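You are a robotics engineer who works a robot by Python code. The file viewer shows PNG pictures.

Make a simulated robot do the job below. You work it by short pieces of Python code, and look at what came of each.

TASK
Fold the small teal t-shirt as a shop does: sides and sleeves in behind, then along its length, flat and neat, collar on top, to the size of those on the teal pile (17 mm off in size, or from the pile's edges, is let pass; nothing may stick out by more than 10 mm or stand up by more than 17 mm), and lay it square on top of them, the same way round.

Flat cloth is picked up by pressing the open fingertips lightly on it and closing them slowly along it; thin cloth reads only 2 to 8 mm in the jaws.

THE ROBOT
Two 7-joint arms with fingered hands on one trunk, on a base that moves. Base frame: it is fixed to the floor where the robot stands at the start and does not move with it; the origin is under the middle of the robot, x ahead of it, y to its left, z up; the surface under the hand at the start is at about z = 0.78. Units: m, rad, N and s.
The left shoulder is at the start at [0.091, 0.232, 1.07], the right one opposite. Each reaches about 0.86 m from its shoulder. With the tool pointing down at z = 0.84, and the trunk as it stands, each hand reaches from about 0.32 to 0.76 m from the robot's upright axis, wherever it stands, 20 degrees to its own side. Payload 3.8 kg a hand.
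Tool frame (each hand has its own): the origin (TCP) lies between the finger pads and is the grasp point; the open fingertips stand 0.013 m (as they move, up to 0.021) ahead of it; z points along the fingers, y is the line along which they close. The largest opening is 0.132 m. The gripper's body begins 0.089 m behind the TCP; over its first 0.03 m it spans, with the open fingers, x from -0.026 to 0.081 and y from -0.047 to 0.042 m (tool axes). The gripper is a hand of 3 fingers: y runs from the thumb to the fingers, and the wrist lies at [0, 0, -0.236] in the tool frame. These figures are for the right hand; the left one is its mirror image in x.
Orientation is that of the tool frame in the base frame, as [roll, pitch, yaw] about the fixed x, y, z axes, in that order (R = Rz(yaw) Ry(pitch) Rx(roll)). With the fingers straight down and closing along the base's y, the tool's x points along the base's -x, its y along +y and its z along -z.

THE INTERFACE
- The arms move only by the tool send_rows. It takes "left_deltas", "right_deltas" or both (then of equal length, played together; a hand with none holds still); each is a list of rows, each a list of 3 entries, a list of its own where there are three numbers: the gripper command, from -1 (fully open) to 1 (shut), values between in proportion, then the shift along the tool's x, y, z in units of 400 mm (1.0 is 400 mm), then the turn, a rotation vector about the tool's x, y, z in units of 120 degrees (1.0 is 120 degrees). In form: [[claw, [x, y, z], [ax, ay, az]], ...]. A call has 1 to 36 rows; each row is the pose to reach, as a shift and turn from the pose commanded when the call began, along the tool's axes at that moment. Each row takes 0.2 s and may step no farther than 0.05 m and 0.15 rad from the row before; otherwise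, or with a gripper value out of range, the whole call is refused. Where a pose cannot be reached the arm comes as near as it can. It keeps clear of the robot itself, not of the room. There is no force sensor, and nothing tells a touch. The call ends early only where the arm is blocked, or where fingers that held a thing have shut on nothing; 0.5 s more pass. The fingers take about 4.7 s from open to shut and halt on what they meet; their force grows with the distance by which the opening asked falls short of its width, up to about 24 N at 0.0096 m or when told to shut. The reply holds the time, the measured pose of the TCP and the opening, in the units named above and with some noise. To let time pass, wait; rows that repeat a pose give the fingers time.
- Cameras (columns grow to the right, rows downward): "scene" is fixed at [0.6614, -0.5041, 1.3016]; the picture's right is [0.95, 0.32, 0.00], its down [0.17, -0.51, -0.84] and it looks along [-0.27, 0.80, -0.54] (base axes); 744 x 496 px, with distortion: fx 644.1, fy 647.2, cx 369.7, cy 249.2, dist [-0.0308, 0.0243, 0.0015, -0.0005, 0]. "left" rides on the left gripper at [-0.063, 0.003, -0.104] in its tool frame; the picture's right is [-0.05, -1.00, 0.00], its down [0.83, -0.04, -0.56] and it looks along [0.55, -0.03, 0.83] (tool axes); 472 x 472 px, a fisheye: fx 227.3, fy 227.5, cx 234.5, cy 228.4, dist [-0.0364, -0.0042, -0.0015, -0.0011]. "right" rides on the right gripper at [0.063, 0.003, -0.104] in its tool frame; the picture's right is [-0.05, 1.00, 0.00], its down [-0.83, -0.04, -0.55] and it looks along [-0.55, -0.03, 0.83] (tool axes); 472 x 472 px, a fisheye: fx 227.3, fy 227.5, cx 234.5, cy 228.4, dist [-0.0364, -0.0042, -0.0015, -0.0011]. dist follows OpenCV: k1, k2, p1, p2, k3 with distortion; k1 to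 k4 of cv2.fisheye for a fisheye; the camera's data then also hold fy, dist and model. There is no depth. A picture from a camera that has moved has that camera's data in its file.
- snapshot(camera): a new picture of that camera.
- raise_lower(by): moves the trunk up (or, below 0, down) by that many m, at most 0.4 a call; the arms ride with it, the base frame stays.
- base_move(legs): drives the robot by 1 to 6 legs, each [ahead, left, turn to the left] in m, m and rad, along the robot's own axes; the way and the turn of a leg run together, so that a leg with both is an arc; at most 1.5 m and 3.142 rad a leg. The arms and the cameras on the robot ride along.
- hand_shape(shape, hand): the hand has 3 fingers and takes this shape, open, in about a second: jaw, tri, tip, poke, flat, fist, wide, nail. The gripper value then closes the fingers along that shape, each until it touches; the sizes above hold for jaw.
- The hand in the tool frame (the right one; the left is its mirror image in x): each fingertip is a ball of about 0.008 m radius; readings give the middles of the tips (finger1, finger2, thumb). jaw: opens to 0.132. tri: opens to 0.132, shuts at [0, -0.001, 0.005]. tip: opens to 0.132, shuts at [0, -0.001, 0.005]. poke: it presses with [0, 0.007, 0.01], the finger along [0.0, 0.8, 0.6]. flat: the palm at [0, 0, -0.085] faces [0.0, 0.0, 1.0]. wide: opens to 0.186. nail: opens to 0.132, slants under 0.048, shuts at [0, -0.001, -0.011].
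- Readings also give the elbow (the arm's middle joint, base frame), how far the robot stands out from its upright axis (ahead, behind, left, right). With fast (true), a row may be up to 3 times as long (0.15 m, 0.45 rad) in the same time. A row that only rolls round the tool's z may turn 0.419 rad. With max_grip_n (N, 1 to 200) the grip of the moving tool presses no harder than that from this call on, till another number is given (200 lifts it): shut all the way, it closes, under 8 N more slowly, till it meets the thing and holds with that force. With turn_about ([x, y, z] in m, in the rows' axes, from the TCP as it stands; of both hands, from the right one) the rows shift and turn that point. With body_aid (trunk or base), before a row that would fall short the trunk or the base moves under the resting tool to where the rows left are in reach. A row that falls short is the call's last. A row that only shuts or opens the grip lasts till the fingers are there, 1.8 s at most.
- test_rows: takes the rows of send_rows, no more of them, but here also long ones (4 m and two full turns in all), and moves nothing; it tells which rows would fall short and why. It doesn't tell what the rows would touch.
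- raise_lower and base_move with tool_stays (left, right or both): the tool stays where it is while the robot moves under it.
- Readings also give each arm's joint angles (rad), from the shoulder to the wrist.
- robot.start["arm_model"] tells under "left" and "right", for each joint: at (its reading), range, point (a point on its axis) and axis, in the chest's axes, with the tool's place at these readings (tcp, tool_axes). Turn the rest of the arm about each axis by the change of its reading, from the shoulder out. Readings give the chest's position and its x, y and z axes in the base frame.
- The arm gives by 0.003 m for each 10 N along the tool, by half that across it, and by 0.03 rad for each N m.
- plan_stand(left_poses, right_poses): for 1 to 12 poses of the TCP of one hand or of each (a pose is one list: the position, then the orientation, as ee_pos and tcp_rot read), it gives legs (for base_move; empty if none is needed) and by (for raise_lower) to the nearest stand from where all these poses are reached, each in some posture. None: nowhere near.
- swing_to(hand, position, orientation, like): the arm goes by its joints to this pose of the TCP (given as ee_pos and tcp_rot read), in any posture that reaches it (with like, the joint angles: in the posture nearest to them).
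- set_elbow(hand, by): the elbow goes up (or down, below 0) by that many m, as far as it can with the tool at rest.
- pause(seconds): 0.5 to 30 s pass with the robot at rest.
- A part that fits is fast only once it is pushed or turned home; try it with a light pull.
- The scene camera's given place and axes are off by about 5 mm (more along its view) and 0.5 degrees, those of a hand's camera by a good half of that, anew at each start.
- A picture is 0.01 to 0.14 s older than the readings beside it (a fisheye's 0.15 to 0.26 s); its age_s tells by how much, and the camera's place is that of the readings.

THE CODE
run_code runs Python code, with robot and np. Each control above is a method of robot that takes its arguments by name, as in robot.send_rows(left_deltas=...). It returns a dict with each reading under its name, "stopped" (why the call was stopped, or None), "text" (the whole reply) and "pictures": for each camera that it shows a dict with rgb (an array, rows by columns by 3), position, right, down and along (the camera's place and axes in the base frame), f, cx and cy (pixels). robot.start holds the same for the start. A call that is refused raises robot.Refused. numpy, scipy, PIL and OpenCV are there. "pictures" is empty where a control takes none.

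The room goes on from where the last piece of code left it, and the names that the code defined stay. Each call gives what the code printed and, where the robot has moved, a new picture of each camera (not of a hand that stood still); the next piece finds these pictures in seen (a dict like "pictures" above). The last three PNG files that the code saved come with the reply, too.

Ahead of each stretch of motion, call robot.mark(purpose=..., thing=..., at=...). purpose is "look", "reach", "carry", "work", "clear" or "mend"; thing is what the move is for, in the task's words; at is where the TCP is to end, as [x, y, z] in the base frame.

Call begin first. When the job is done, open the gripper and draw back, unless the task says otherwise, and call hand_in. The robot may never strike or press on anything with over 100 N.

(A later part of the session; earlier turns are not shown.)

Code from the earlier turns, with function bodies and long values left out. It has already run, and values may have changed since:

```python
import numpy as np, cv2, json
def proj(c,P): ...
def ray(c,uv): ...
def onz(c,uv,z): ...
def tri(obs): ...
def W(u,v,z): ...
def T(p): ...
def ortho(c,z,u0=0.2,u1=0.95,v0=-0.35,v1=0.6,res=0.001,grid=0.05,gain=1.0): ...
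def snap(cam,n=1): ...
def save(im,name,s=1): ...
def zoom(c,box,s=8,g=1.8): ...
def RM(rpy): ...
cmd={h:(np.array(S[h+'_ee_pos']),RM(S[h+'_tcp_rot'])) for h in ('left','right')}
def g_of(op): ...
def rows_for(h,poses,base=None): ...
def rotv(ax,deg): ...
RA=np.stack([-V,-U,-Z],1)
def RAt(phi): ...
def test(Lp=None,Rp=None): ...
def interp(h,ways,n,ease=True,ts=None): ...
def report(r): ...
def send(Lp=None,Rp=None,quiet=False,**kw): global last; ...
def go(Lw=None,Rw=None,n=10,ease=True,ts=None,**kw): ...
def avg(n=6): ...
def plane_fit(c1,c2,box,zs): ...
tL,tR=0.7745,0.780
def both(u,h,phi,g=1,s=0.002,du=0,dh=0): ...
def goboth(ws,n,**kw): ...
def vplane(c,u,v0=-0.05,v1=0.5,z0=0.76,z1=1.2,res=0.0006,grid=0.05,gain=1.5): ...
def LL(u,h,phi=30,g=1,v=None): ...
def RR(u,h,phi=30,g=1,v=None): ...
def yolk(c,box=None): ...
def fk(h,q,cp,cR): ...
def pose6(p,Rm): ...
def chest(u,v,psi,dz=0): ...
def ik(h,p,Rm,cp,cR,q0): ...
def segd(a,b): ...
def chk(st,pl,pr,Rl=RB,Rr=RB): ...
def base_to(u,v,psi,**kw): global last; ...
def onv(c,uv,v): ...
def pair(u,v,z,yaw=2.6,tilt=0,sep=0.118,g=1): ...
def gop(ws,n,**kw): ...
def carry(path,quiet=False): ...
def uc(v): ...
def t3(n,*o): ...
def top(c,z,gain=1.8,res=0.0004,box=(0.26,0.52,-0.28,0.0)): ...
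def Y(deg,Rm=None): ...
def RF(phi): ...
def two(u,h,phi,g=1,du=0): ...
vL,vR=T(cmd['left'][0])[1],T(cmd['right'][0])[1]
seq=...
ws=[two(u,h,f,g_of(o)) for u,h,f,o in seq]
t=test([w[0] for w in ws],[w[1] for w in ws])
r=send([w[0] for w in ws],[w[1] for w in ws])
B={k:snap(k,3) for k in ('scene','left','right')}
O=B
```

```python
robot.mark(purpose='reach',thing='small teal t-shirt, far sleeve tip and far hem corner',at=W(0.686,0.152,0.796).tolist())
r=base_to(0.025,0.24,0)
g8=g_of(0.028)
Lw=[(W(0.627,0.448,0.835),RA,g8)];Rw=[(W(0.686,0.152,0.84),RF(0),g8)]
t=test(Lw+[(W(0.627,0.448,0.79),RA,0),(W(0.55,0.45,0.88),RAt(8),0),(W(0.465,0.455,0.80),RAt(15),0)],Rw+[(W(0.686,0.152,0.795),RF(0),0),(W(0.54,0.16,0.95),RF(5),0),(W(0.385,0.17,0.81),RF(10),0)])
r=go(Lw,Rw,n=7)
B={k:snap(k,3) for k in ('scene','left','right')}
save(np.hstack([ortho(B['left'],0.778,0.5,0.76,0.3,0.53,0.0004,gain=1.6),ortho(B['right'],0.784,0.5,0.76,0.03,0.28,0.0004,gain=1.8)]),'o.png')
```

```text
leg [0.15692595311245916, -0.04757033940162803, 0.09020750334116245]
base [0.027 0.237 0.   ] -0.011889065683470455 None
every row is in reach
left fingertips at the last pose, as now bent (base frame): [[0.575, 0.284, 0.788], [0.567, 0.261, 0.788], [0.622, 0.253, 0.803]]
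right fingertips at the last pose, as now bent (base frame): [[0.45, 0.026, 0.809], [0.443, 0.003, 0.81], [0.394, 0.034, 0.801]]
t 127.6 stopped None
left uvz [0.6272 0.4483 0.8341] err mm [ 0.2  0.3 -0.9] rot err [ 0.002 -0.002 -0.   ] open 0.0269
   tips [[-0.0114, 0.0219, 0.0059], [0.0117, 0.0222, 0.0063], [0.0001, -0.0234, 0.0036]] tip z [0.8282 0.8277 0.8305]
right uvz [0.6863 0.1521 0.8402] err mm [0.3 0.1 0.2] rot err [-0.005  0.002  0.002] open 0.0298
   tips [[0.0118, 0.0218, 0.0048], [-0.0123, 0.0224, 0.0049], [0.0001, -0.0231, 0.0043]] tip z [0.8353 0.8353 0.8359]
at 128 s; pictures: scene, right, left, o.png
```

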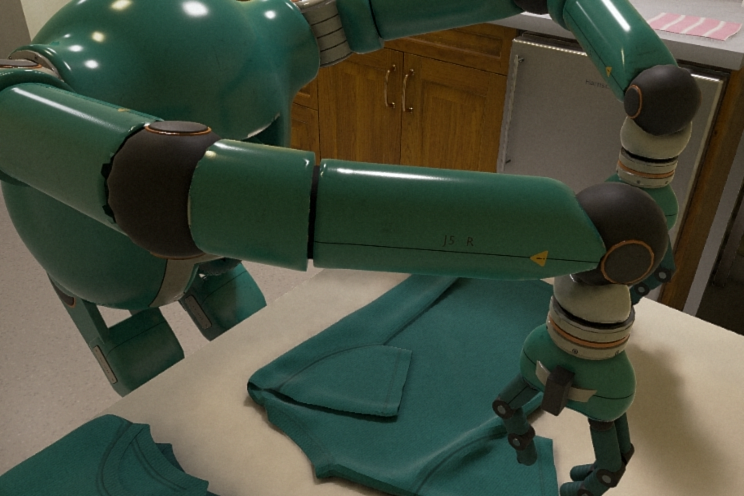

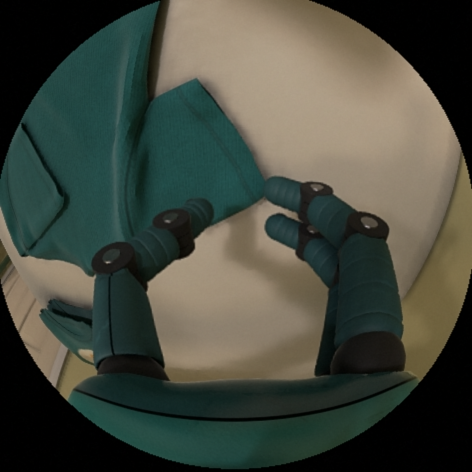

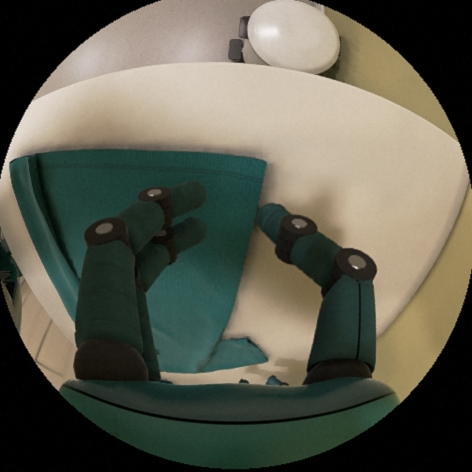

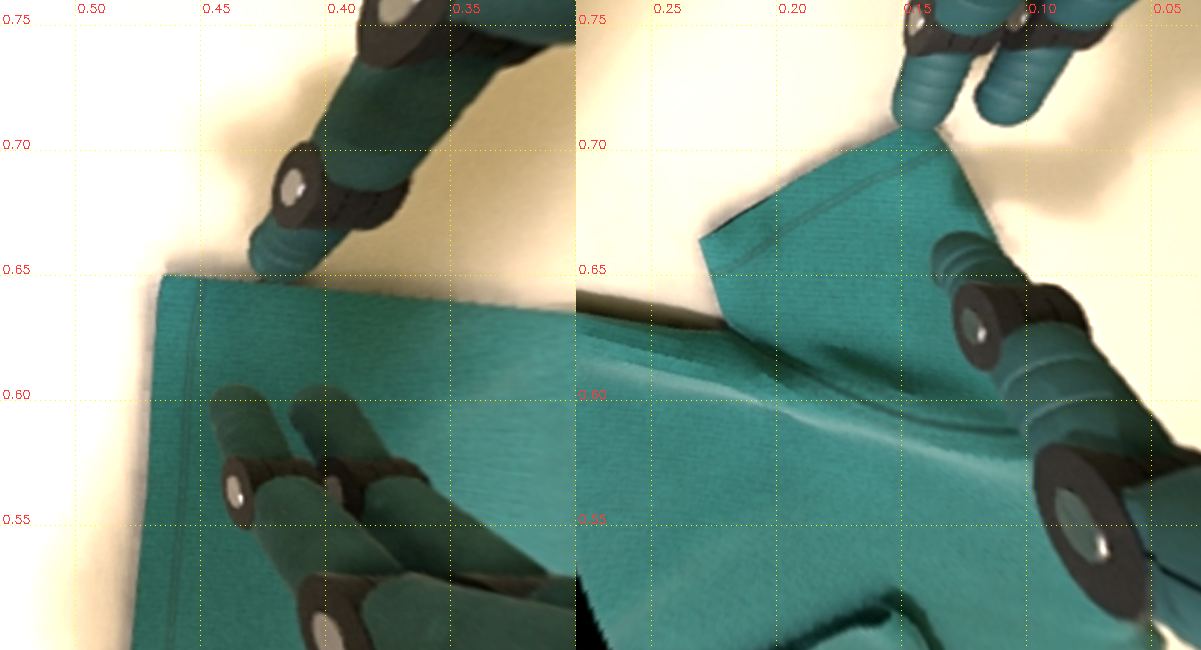

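```python
pL=(0.622,0.449); pR=(0.681,0.149); zL,zR=0.7888,0.7945
r=go([(W(*pL,zL),RA,g8)],[(W(*pR,zR),RF(0),g8)],n=6)
```

```text
t 129.2 stopped None
left uvz [0.622  0.4488 0.7909] err mm [ 0.  -0.2  2.1] rot err [ 0.002 -0.002  0.002] open 0.0278
   tips [[-0.0115, 0.021, 0.0045], [0.0117, 0.0211, 0.0051], [0.0001, -0.0234, 0.0036]] tip z [0.7864 0.7857 0.7873]
right uvz [0.6809 0.1492 0.7961] err mm [-0.1  0.2  1.6] rot err [-0.005 -0.     0.002] open 0.0291
   tips [[0.0121, 0.0205, 0.0046], [-0.0112, 0.0221, 0.0051], [0.0, -0.0219, 0.0043]] tip z [0.7914 0.7911 0.7918]
at 129 s; pictures: scene, right, left
```

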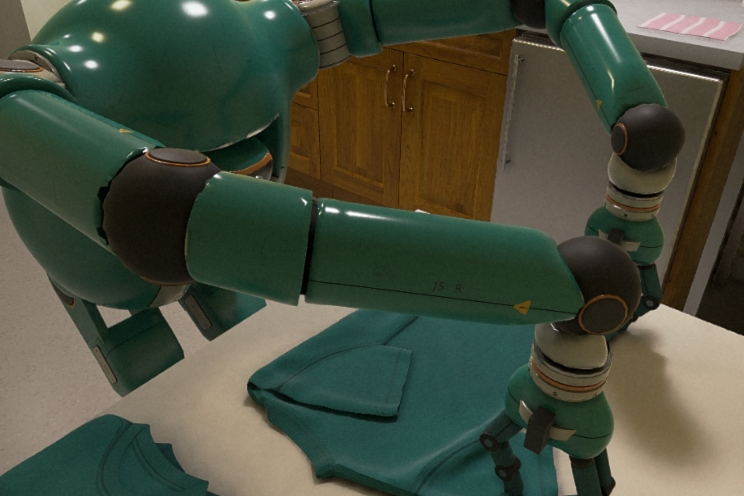

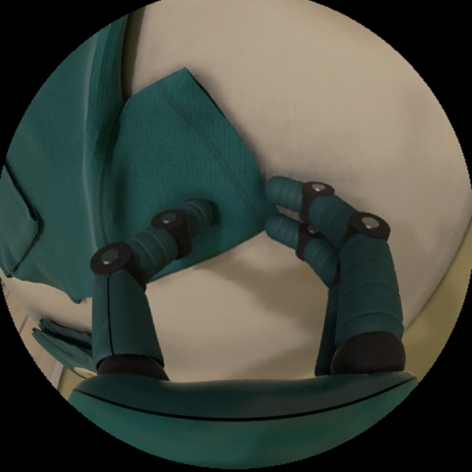

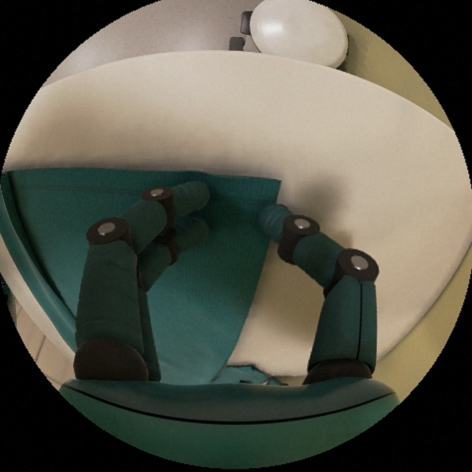

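```python
ops=[0.024,0.020,0.016,0.012,0.0,0.0]
r=send([(W(*pL,zL),RA,g_of(o)) for o in ops],[(W(*pR,zR),RF(0),g_of(o)) for o in ops])
robot.mark(purpose='work',thing='small teal t-shirt: fold the far side and sleeve in',at=W(0.39,0.17,0.81).tolist())
r=go([(W(pL[0]-0.012,pL[1],zL+0.03),RA,1)],[(W(pR[0]-0.022,pR[1],zR+0.05),RF(0),1)],n=4)
B={k:snap(k,2) for k in ('scene','left','right')}
save(np.hstack([zoom(B['right'],(80,80,340,320),3,2.0),zoom(B['left'],(100,100,360,340),3,2.0)]),'z2.png')
```

```text
t 132.0 stopped None
left uvz [0.6219 0.4488 0.7889] err mm [-0.1 -0.2  0.1] rot err [ 0.003 -0.002  0.002] open 0.007
   tips [[-0.0128, 0.0076, 0.0021], [0.0116, 0.0081, 0.003], [-0.0002, -0.0064, 0.001]] tip z [0.7868 0.7859 0.7879]
right uvz [0.6809 0.149  0.7947] err mm [-0.1  0.   0.2] rot err [-0.005 -0.     0.002] open 0.009
   tips [[0.012, 0.0065, 0.0026], [-0.0124, 0.0075, 0.003], [0.0005, -0.0063, 0.0001]] tip z [0.792  0.7918 0.7946]
t 133.3 stopped None
left uvz [0.6101 0.4496 0.8184] err mm [ 0.1  0.6 -0.4] rot err [ 0.003 -0.002  0.004] open 0.0061
   tips [[-0.0128, 0.0076, 0.0021], [0.0116, 0.0081, 0.003], [-0.0002, -0.0064, 0.001]] tip z [0.8163 0.8154 0.8174]
right uvz [0.659  0.1491 0.8446] err mm [0.  0.1 0.1] rot err [-0.005 -0.     0.002] open 0.0083
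   tips [[0.0114, 0.0065, 0.0029], [-0.0124, 0.0075, 0.003], [0.0005, -0.0063, 0.0001]] tip z [0.8416 0.8417 0.8445]
at 133 s; pictures: scene, right, left, z2.png
```

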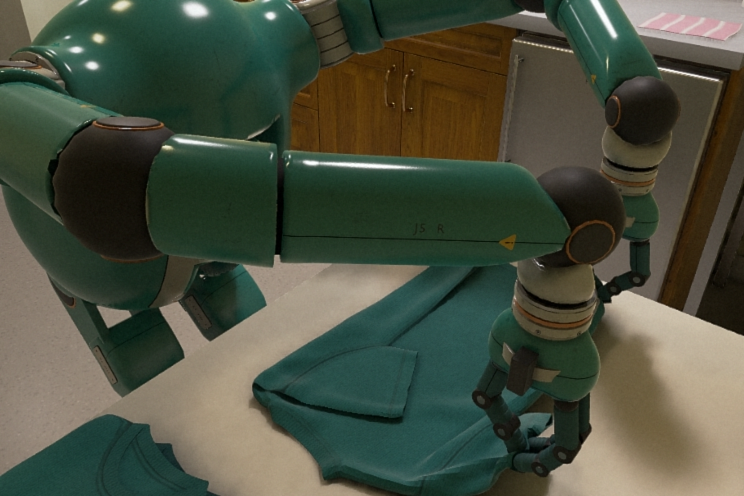

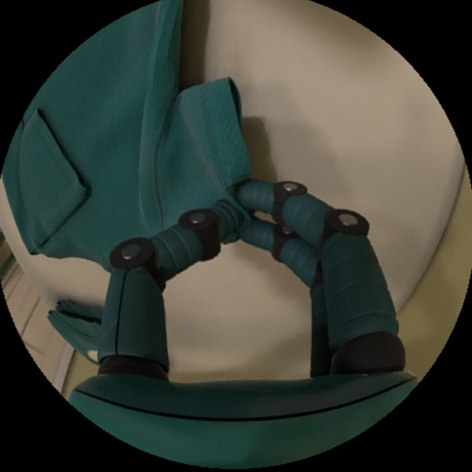

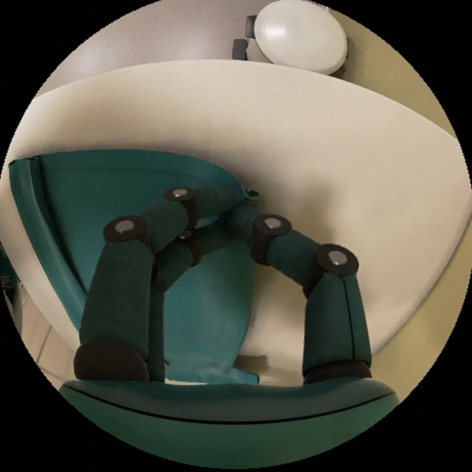

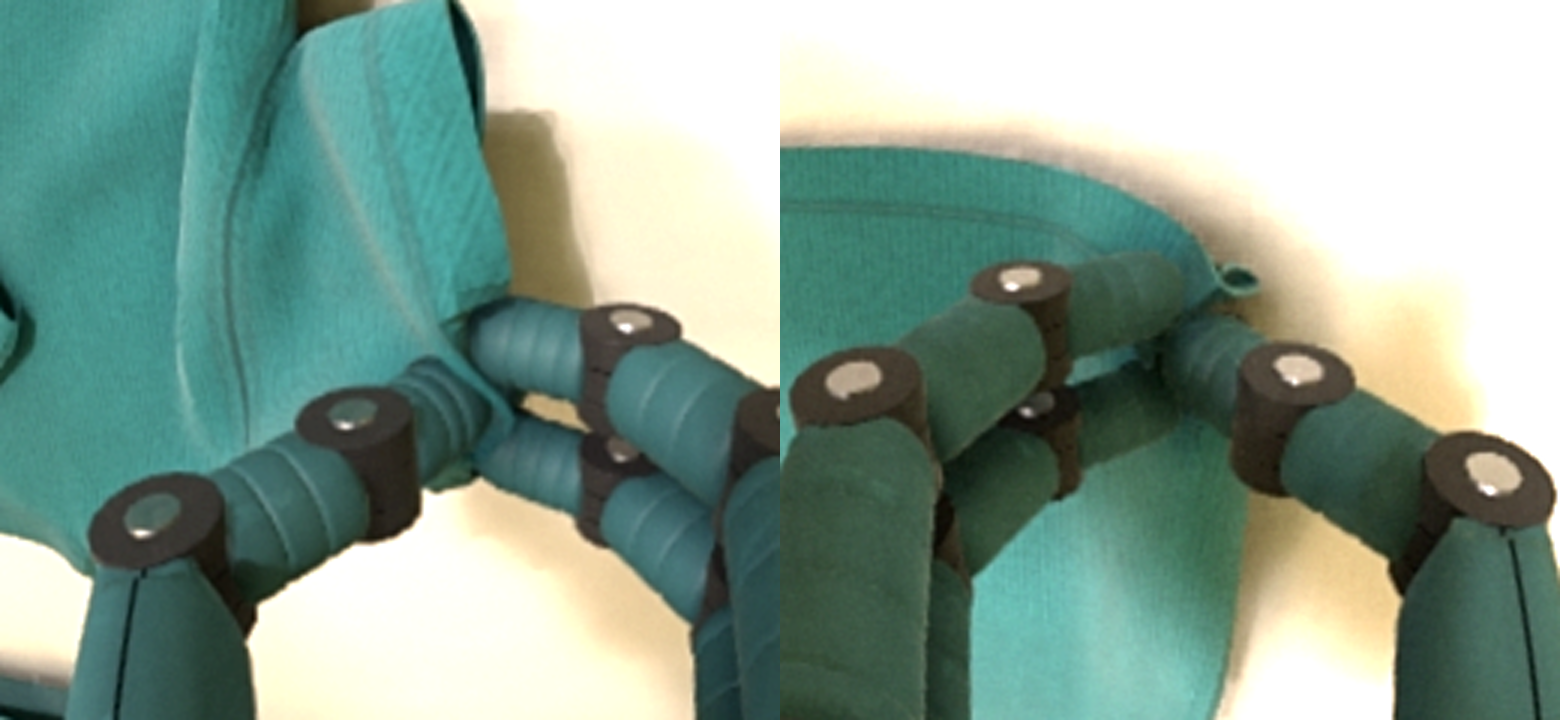

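```python
def L2(u,v,h,f,g=1): return (W(u,v,tL+h),RAt(f),g)
def R2(u,v,h,f,g=1): return (W(u,v,tR+h),RF(f),g)
Lw=[L2(0.587,0.450,0.058,4),L2(0.560,0.451,0.064,10),L2(0.535,0.452,0.054,17),L2(0.514,0.453,0.036,23)]
Rw=[R2(0.61,0.152,0.105,3),R2(0.55,0.156,0.126,7),R2(0.49,0.160,0.10,11),R2(0.44,0.163,0.055,14)]
r=go(Lw,Rw,n=16)
def views(zs=0.789,box=(0.33,0.63,0.0,0.53)):
    B={k:snap(k,3) for k in ('scene','left','right')}
    save(np.vstack([ortho(B['scene'],zs,*box,0.0005,gain=1.5),np.hstack([ortho(B['left'],zs-0.006,box[0],box[1],0.27,box[3],0.0005,gain=1.6),ortho(B['right'],zs,box[0],box[1],box[2],0.27,0.0005,gain=1.8)])[:,:int(round((box[3]-box[2])/0.0005))]]) if False else ortho(B['scene'],zs,*box,0.0005,gain=1.5),'o1.png')
    save(np.hstack([ortho(B['left'],zs-0.006,box[0],box[1],0.22,box[3],0.0005,gain=1.6),ortho(B['right'],zs,box[0],box[1],box[2],0.32,0.0005,gain=1.8)]),'o.png')
    save(zoom(B['scene'],(220,200,620,496),3,1.8),'z.png')
    return B
B=views()
```

```text
t 137.1 stopped None
left uvz [0.5144 0.4528 0.8108] err mm [ 0.4 -0.2  0.3] rot err [-0.003  0.002  0.001] open 0.0058
   tips [[-0.0128, 0.0076, 0.0021], [0.0116, 0.0081, 0.003], [-0.001, -0.0047, 0.0008]] tip z [0.8059 0.8049 0.8119]
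right uvz [0.4398 0.1632 0.8351] err mm [-0.2  0.2  0.1] rot err [0.004 0.002 0.003] open 0.0083
   tips [[0.0114, 0.0065, 0.0029], [-0.0124, 0.0075, 0.003], [0.0005, -0.0063, 0.0001]] tip z [0.8339 0.8339 0.8335]
at 137 s; pictures: scene, right, left, o1.png, o.png, z.png
```

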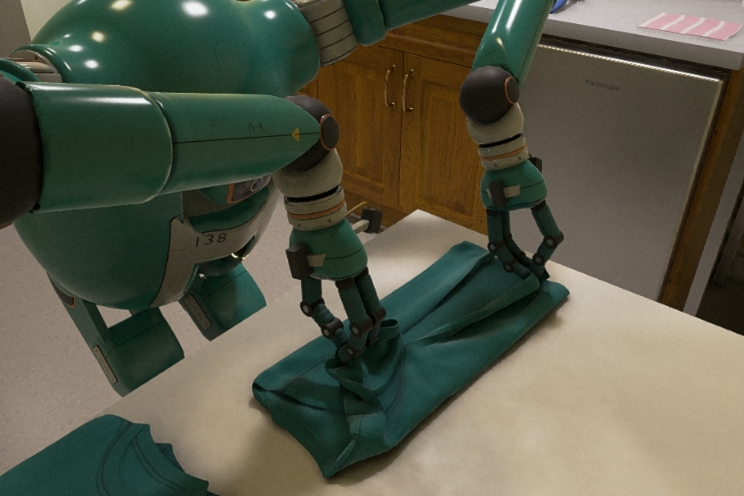

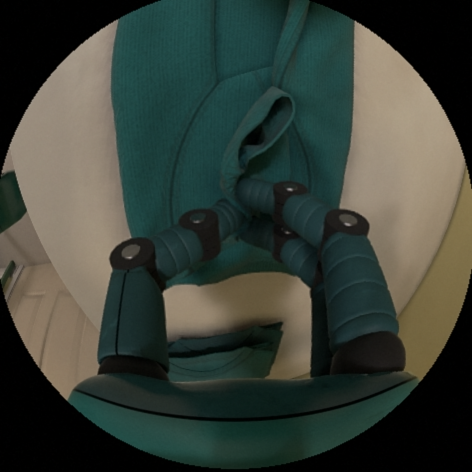

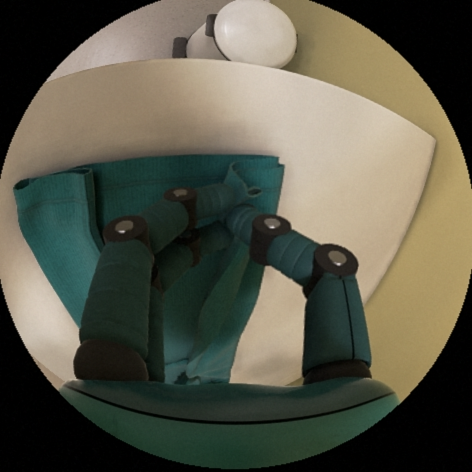

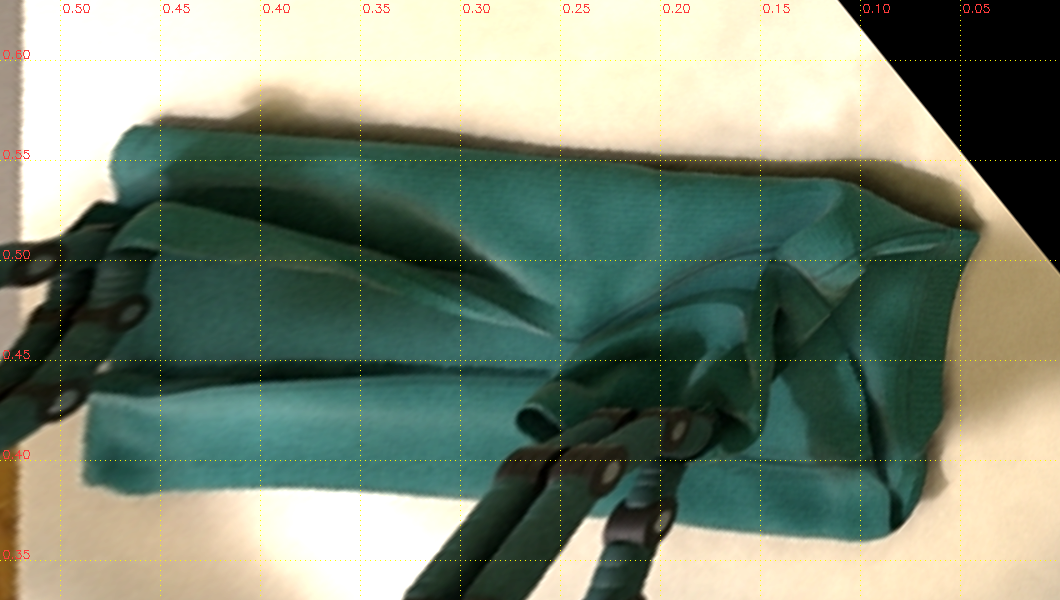

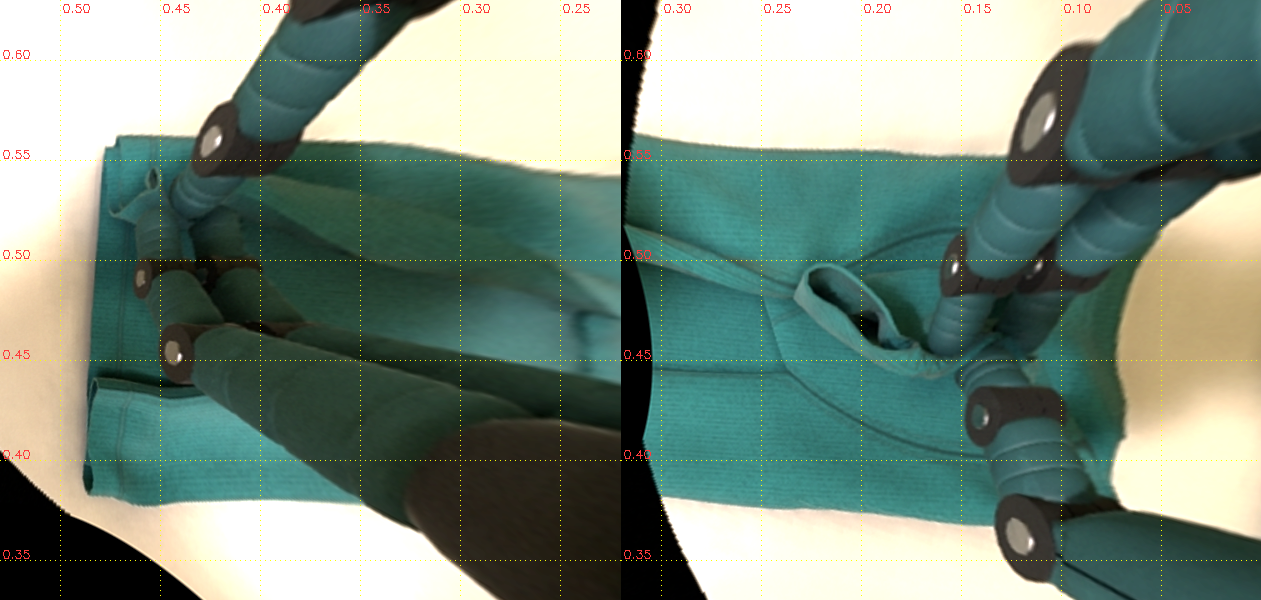

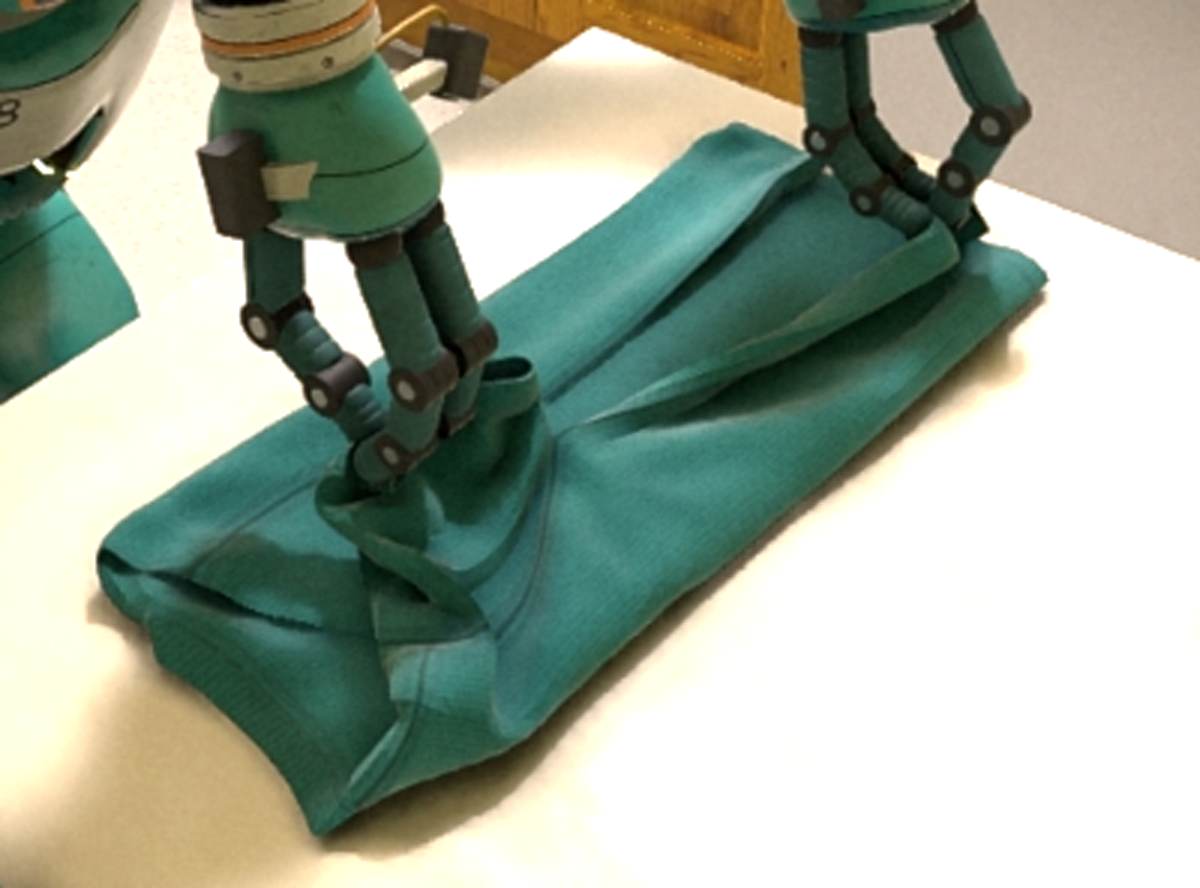

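```python
r=go([L2(0.497,0.455,0.027,26),L2(0.484,0.456,0.021,28)],[R2(0.415,0.169,0.042,15),R2(0.398,0.173,0.029,15)],n=7)
B=views()
```

```text
t 139.0 stopped None
left uvz [0.4845 0.456  0.7956] err mm [ 0.5 -0.   0.1] rot err [ 0.002 -0.002 -0.001] open 0.0058
   tips [[-0.0128, 0.0076, 0.0021], [0.012, 0.0056, 0.0028], [-0.001, -0.0047, 0.0008]] tip z [0.7902 0.7905 0.7971]
right uvz [0.3987 0.1726 0.8088] err mm [ 0.7 -0.4 -0.2] rot err [-0.003  0.     0.002] open 0.0083
   tips [[0.0114, 0.0065, 0.0029], [-0.0124, 0.0075, 0.003], [0.0005, -0.0063, 0.0001]] tip z [0.8076 0.8079 0.8071]
at 139 s; pictures: scene, right, left, o1.png, o.png, z.png
```

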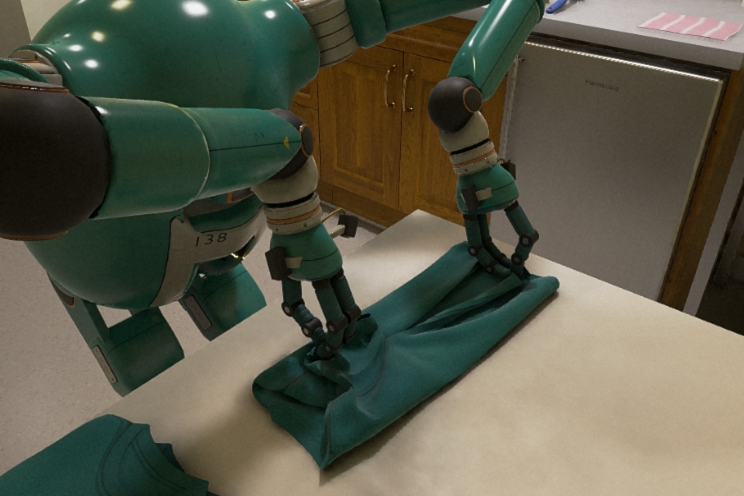

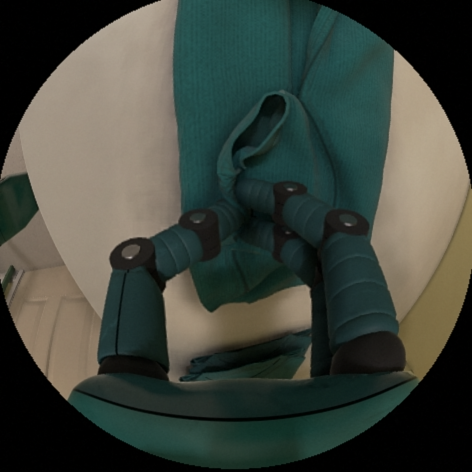

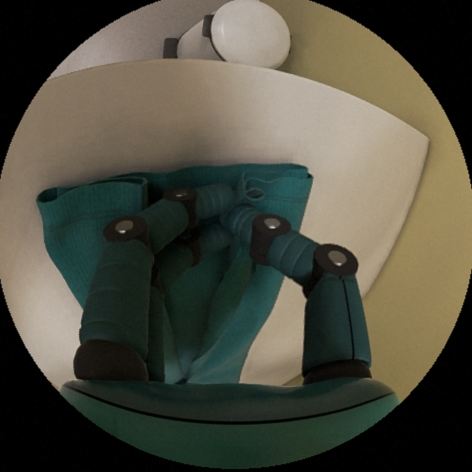

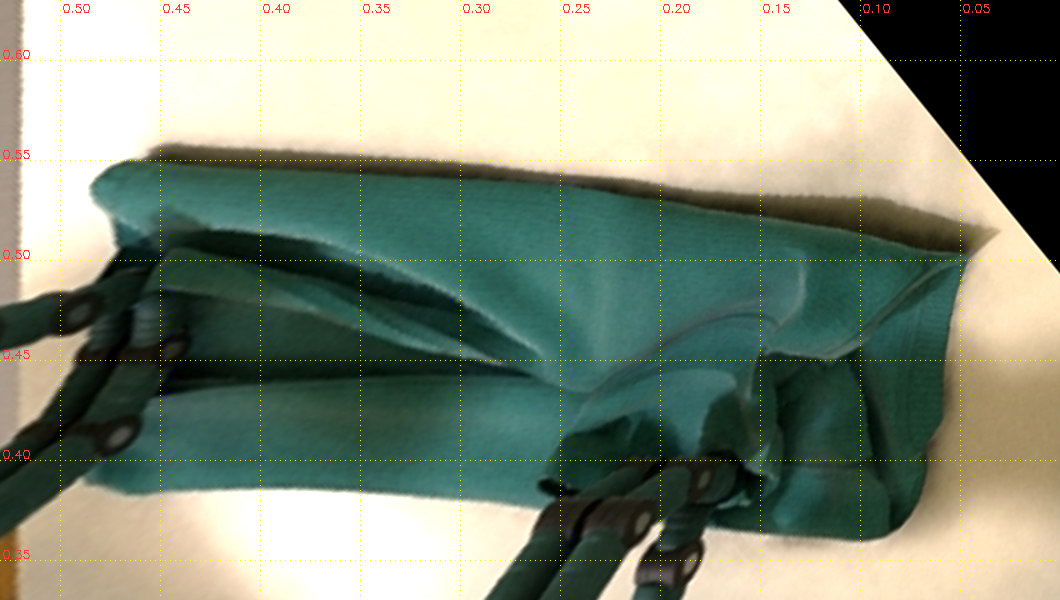

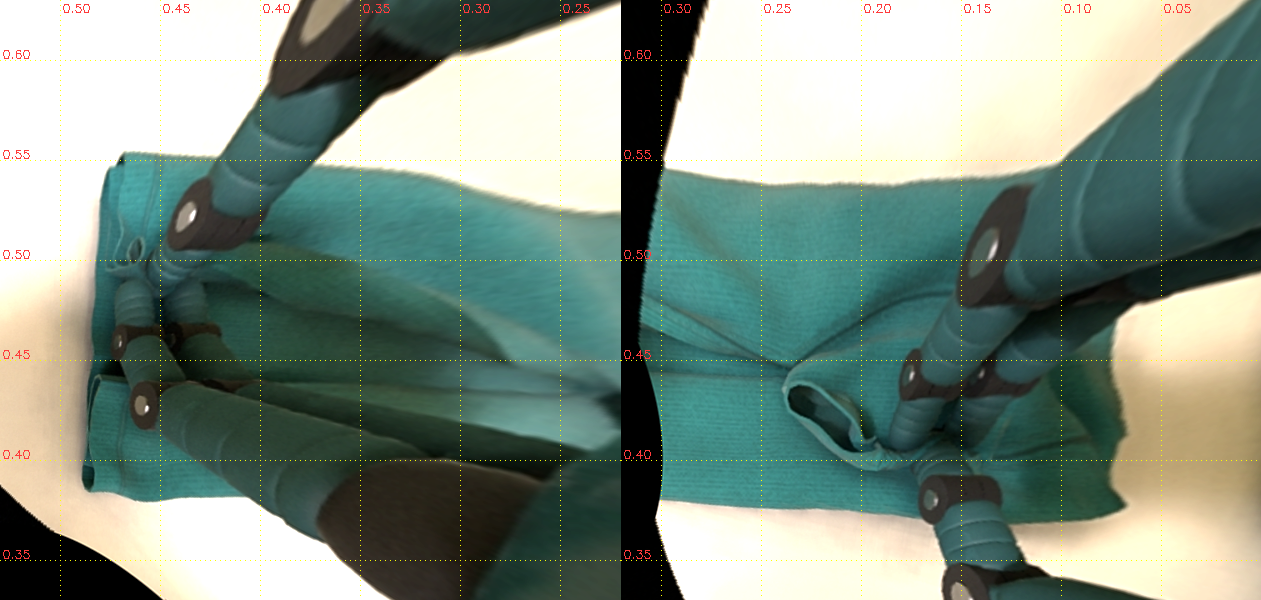

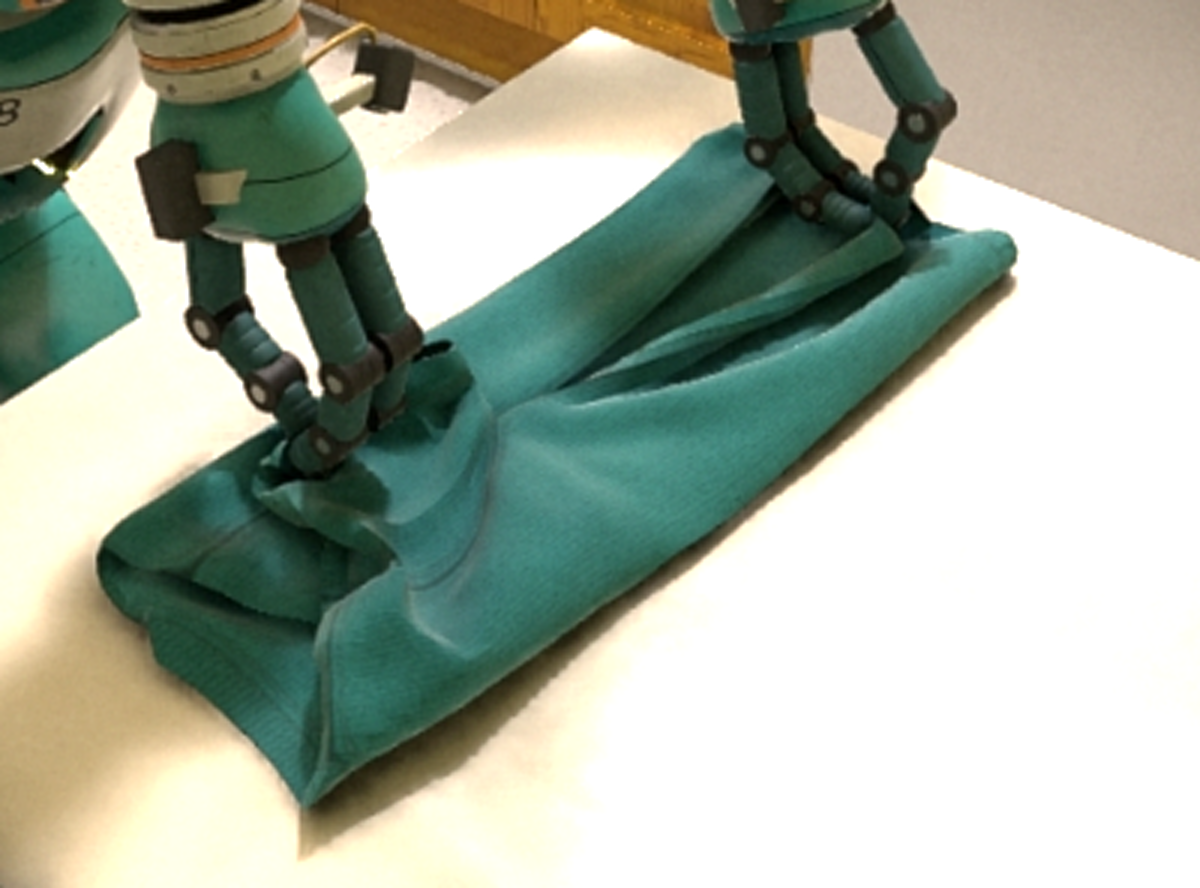

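```python
robot.mark(purpose='clear',thing='small teal t-shirt, both sides folded in',at=W(0.42,0.17,0.89).tolist())
Lp=[L2(0.485,0.456,0.022,22,g_of(0.014)),L2(0.486,0.456,0.023,15,g_of(0.02)),L2(0.486,0.456,0.025,8,g_of(0.026)),L2(0.486,0.456,0.026,1,g_of(0.03)),L2(0.486,0.456,0.027,-6,g_of(0.03)),L2(0.486,0.456,0.027,-10,g_of(0.03))]
Rp=[R2(0.399,0.173,0.03,14,g_of(0.014)),R2(0.40,0.173,0.031,12,g_of(0.02)),R2(0.40,0.173,0.032,9,g_of(0.026)),R2(0.40,0.173,0.033,6,g_of(0.03)),R2(0.40,0.173,0.034,3,g_of(0.03)),R2(0.40,0.173,0.034,0,g_of(0.03))]
r=send(Lp,Rp)
B=views()
```

```text
t 140.8 stopped None
left uvz [0.4861 0.4559 0.8015] err mm [ 0.1 -0.1  0. ] rot err [0.002 0.002 0.001] open 0.0294
   tips [[-0.0124, 0.0224, 0.005], [0.0111, 0.023, 0.0058], [0.0001, -0.0238, 0.0043]] tip z [0.8005 0.7998 0.7931]
right uvz [0.4004 0.173  0.8141] err mm [ 0.4 -0.   0.1] rot err [0.002 0.002 0.002] open 0.0288
   tips [[0.012, 0.023, 0.0049], [-0.0122, 0.0235, 0.0058], [-0.0009, -0.024, 0.0036]] tip z [0.8092 0.8082 0.8105]
at 141 s; pictures: scene, right, left, o1.png, o.png, z.png
```

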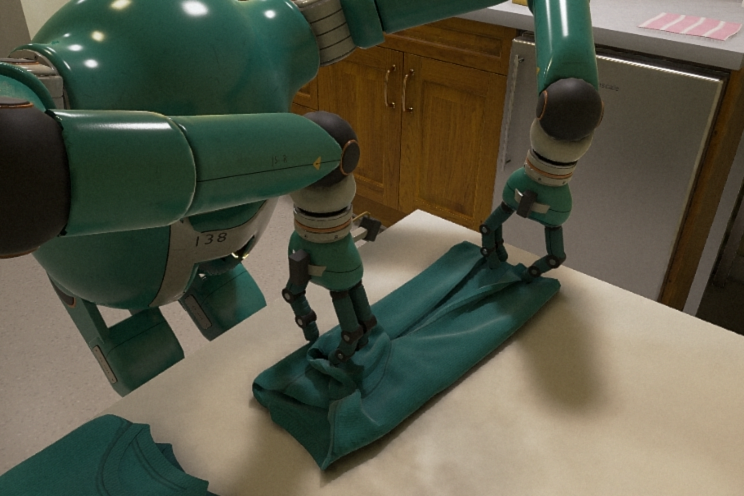

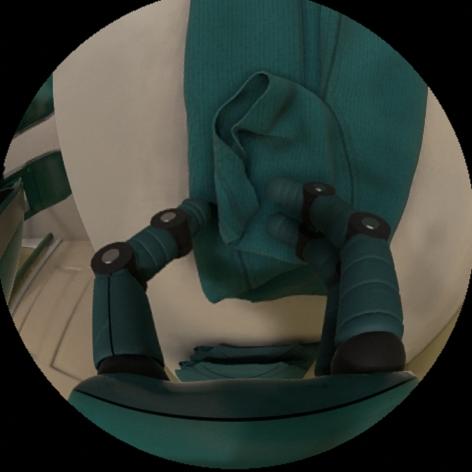

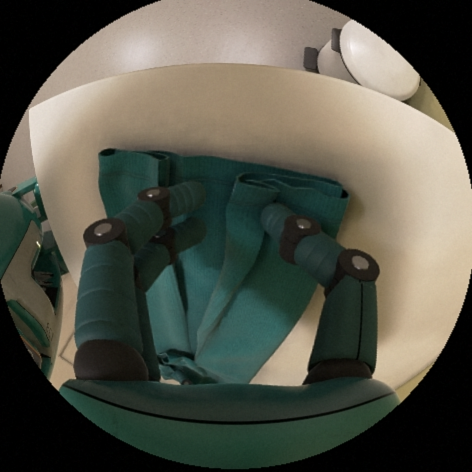

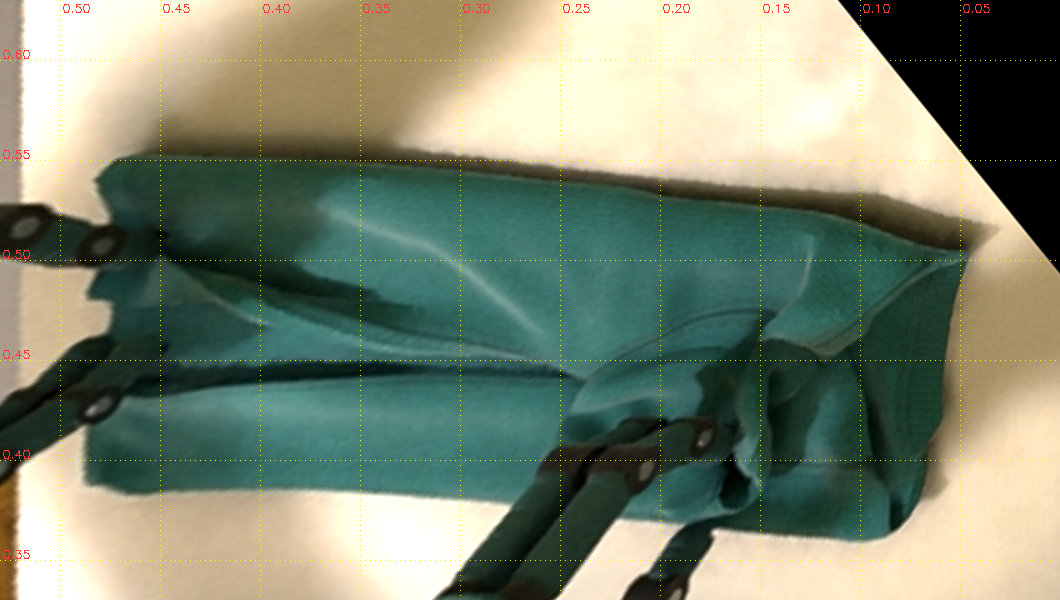

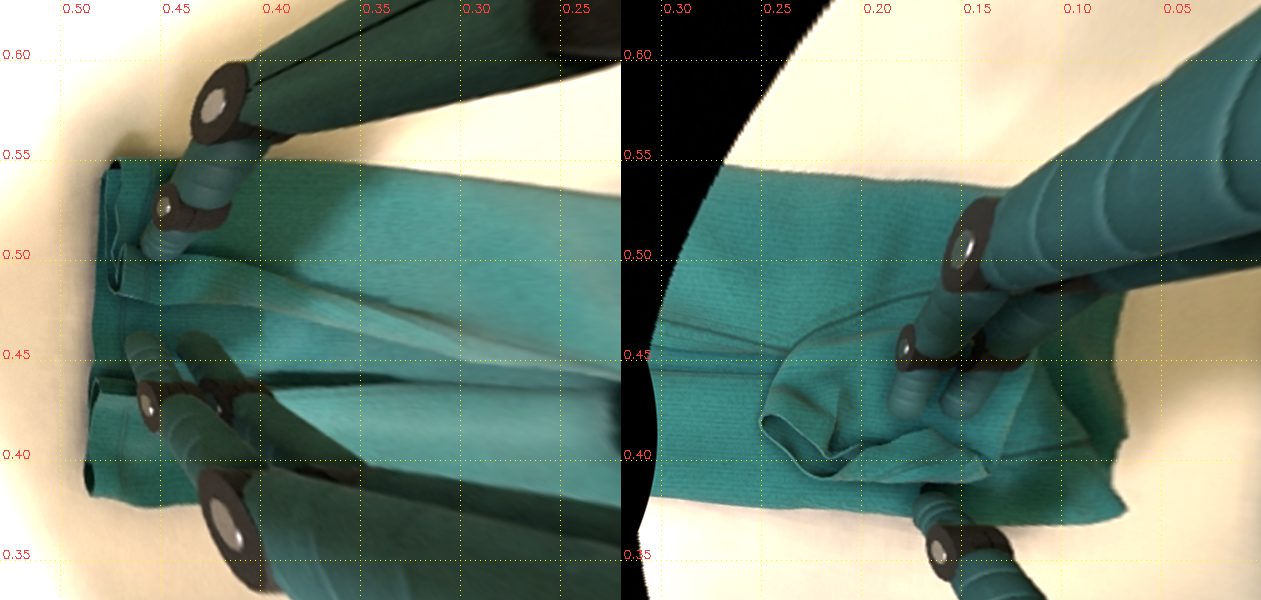

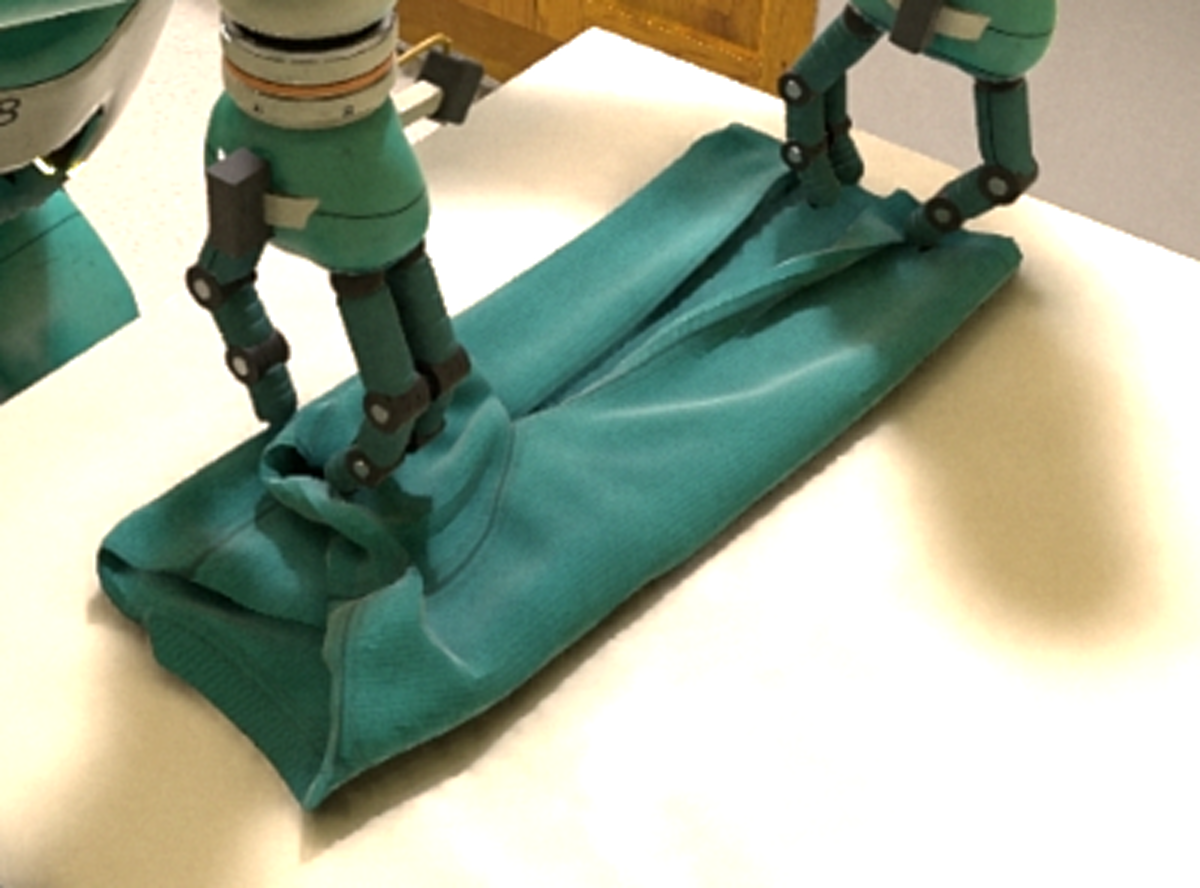

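```python
g9=g_of(0.03)
Lw=[L2(0.462,0.456,0.028,-10,g9),L2(0.440,0.456,0.030,-10,g9),L2(0.432,0.455,0.06,-6,g9),L2(0.445,0.45,0.11,0,g9)]
Rw=[R2(0.383,0.176,0.036,0,g9),R2(0.366,0.179,0.037,0,g9),R2(0.365,0.178,0.065,0,g9),R2(0.42,0.16,0.11,0,g9)]
t=test(Lw,Rw)
r=go(Lw,Rw,n=13,ts=[0.28,0.55,0.72,1])
B=views()
```

```text
every row is in reach
left fingertips at the last pose, as now bent (base frame): [[0.557, 0.285, 0.879], [0.549, 0.263, 0.878], [0.597, 0.257, 0.88]]
right fingertips at the last pose, as now bent (base frame): [[0.475, 0.006, 0.885], [0.467, -0.017, 0.885], [0.427, 0.011, 0.886]]
t 143.8 stopped None
left uvz [0.4452 0.4496 0.8844] err mm [ 0.2 -0.4 -0.1] rot err [ 0.002 -0.001 -0.   ] open 0.0294
   tips [[-0.0124, 0.0224, 0.005], [0.0111, 0.023, 0.0058], [0.0001, -0.0238, 0.0043]] tip z [0.8794 0.8786 0.8801]
right uvz [0.4208 0.1599 0.8901] err mm [ 0.8 -0.1  0.1] rot err [0.003 0.002 0.002] open 0.0288
   tips [[0.012, 0.023, 0.0049], [-0.0122, 0.0235, 0.0058], [-0.0009, -0.024, 0.0036]] tip z [0.8852 0.8842 0.8865]
at 144 s; pictures: scene, right, left, o1.png, o.png, z.png
```

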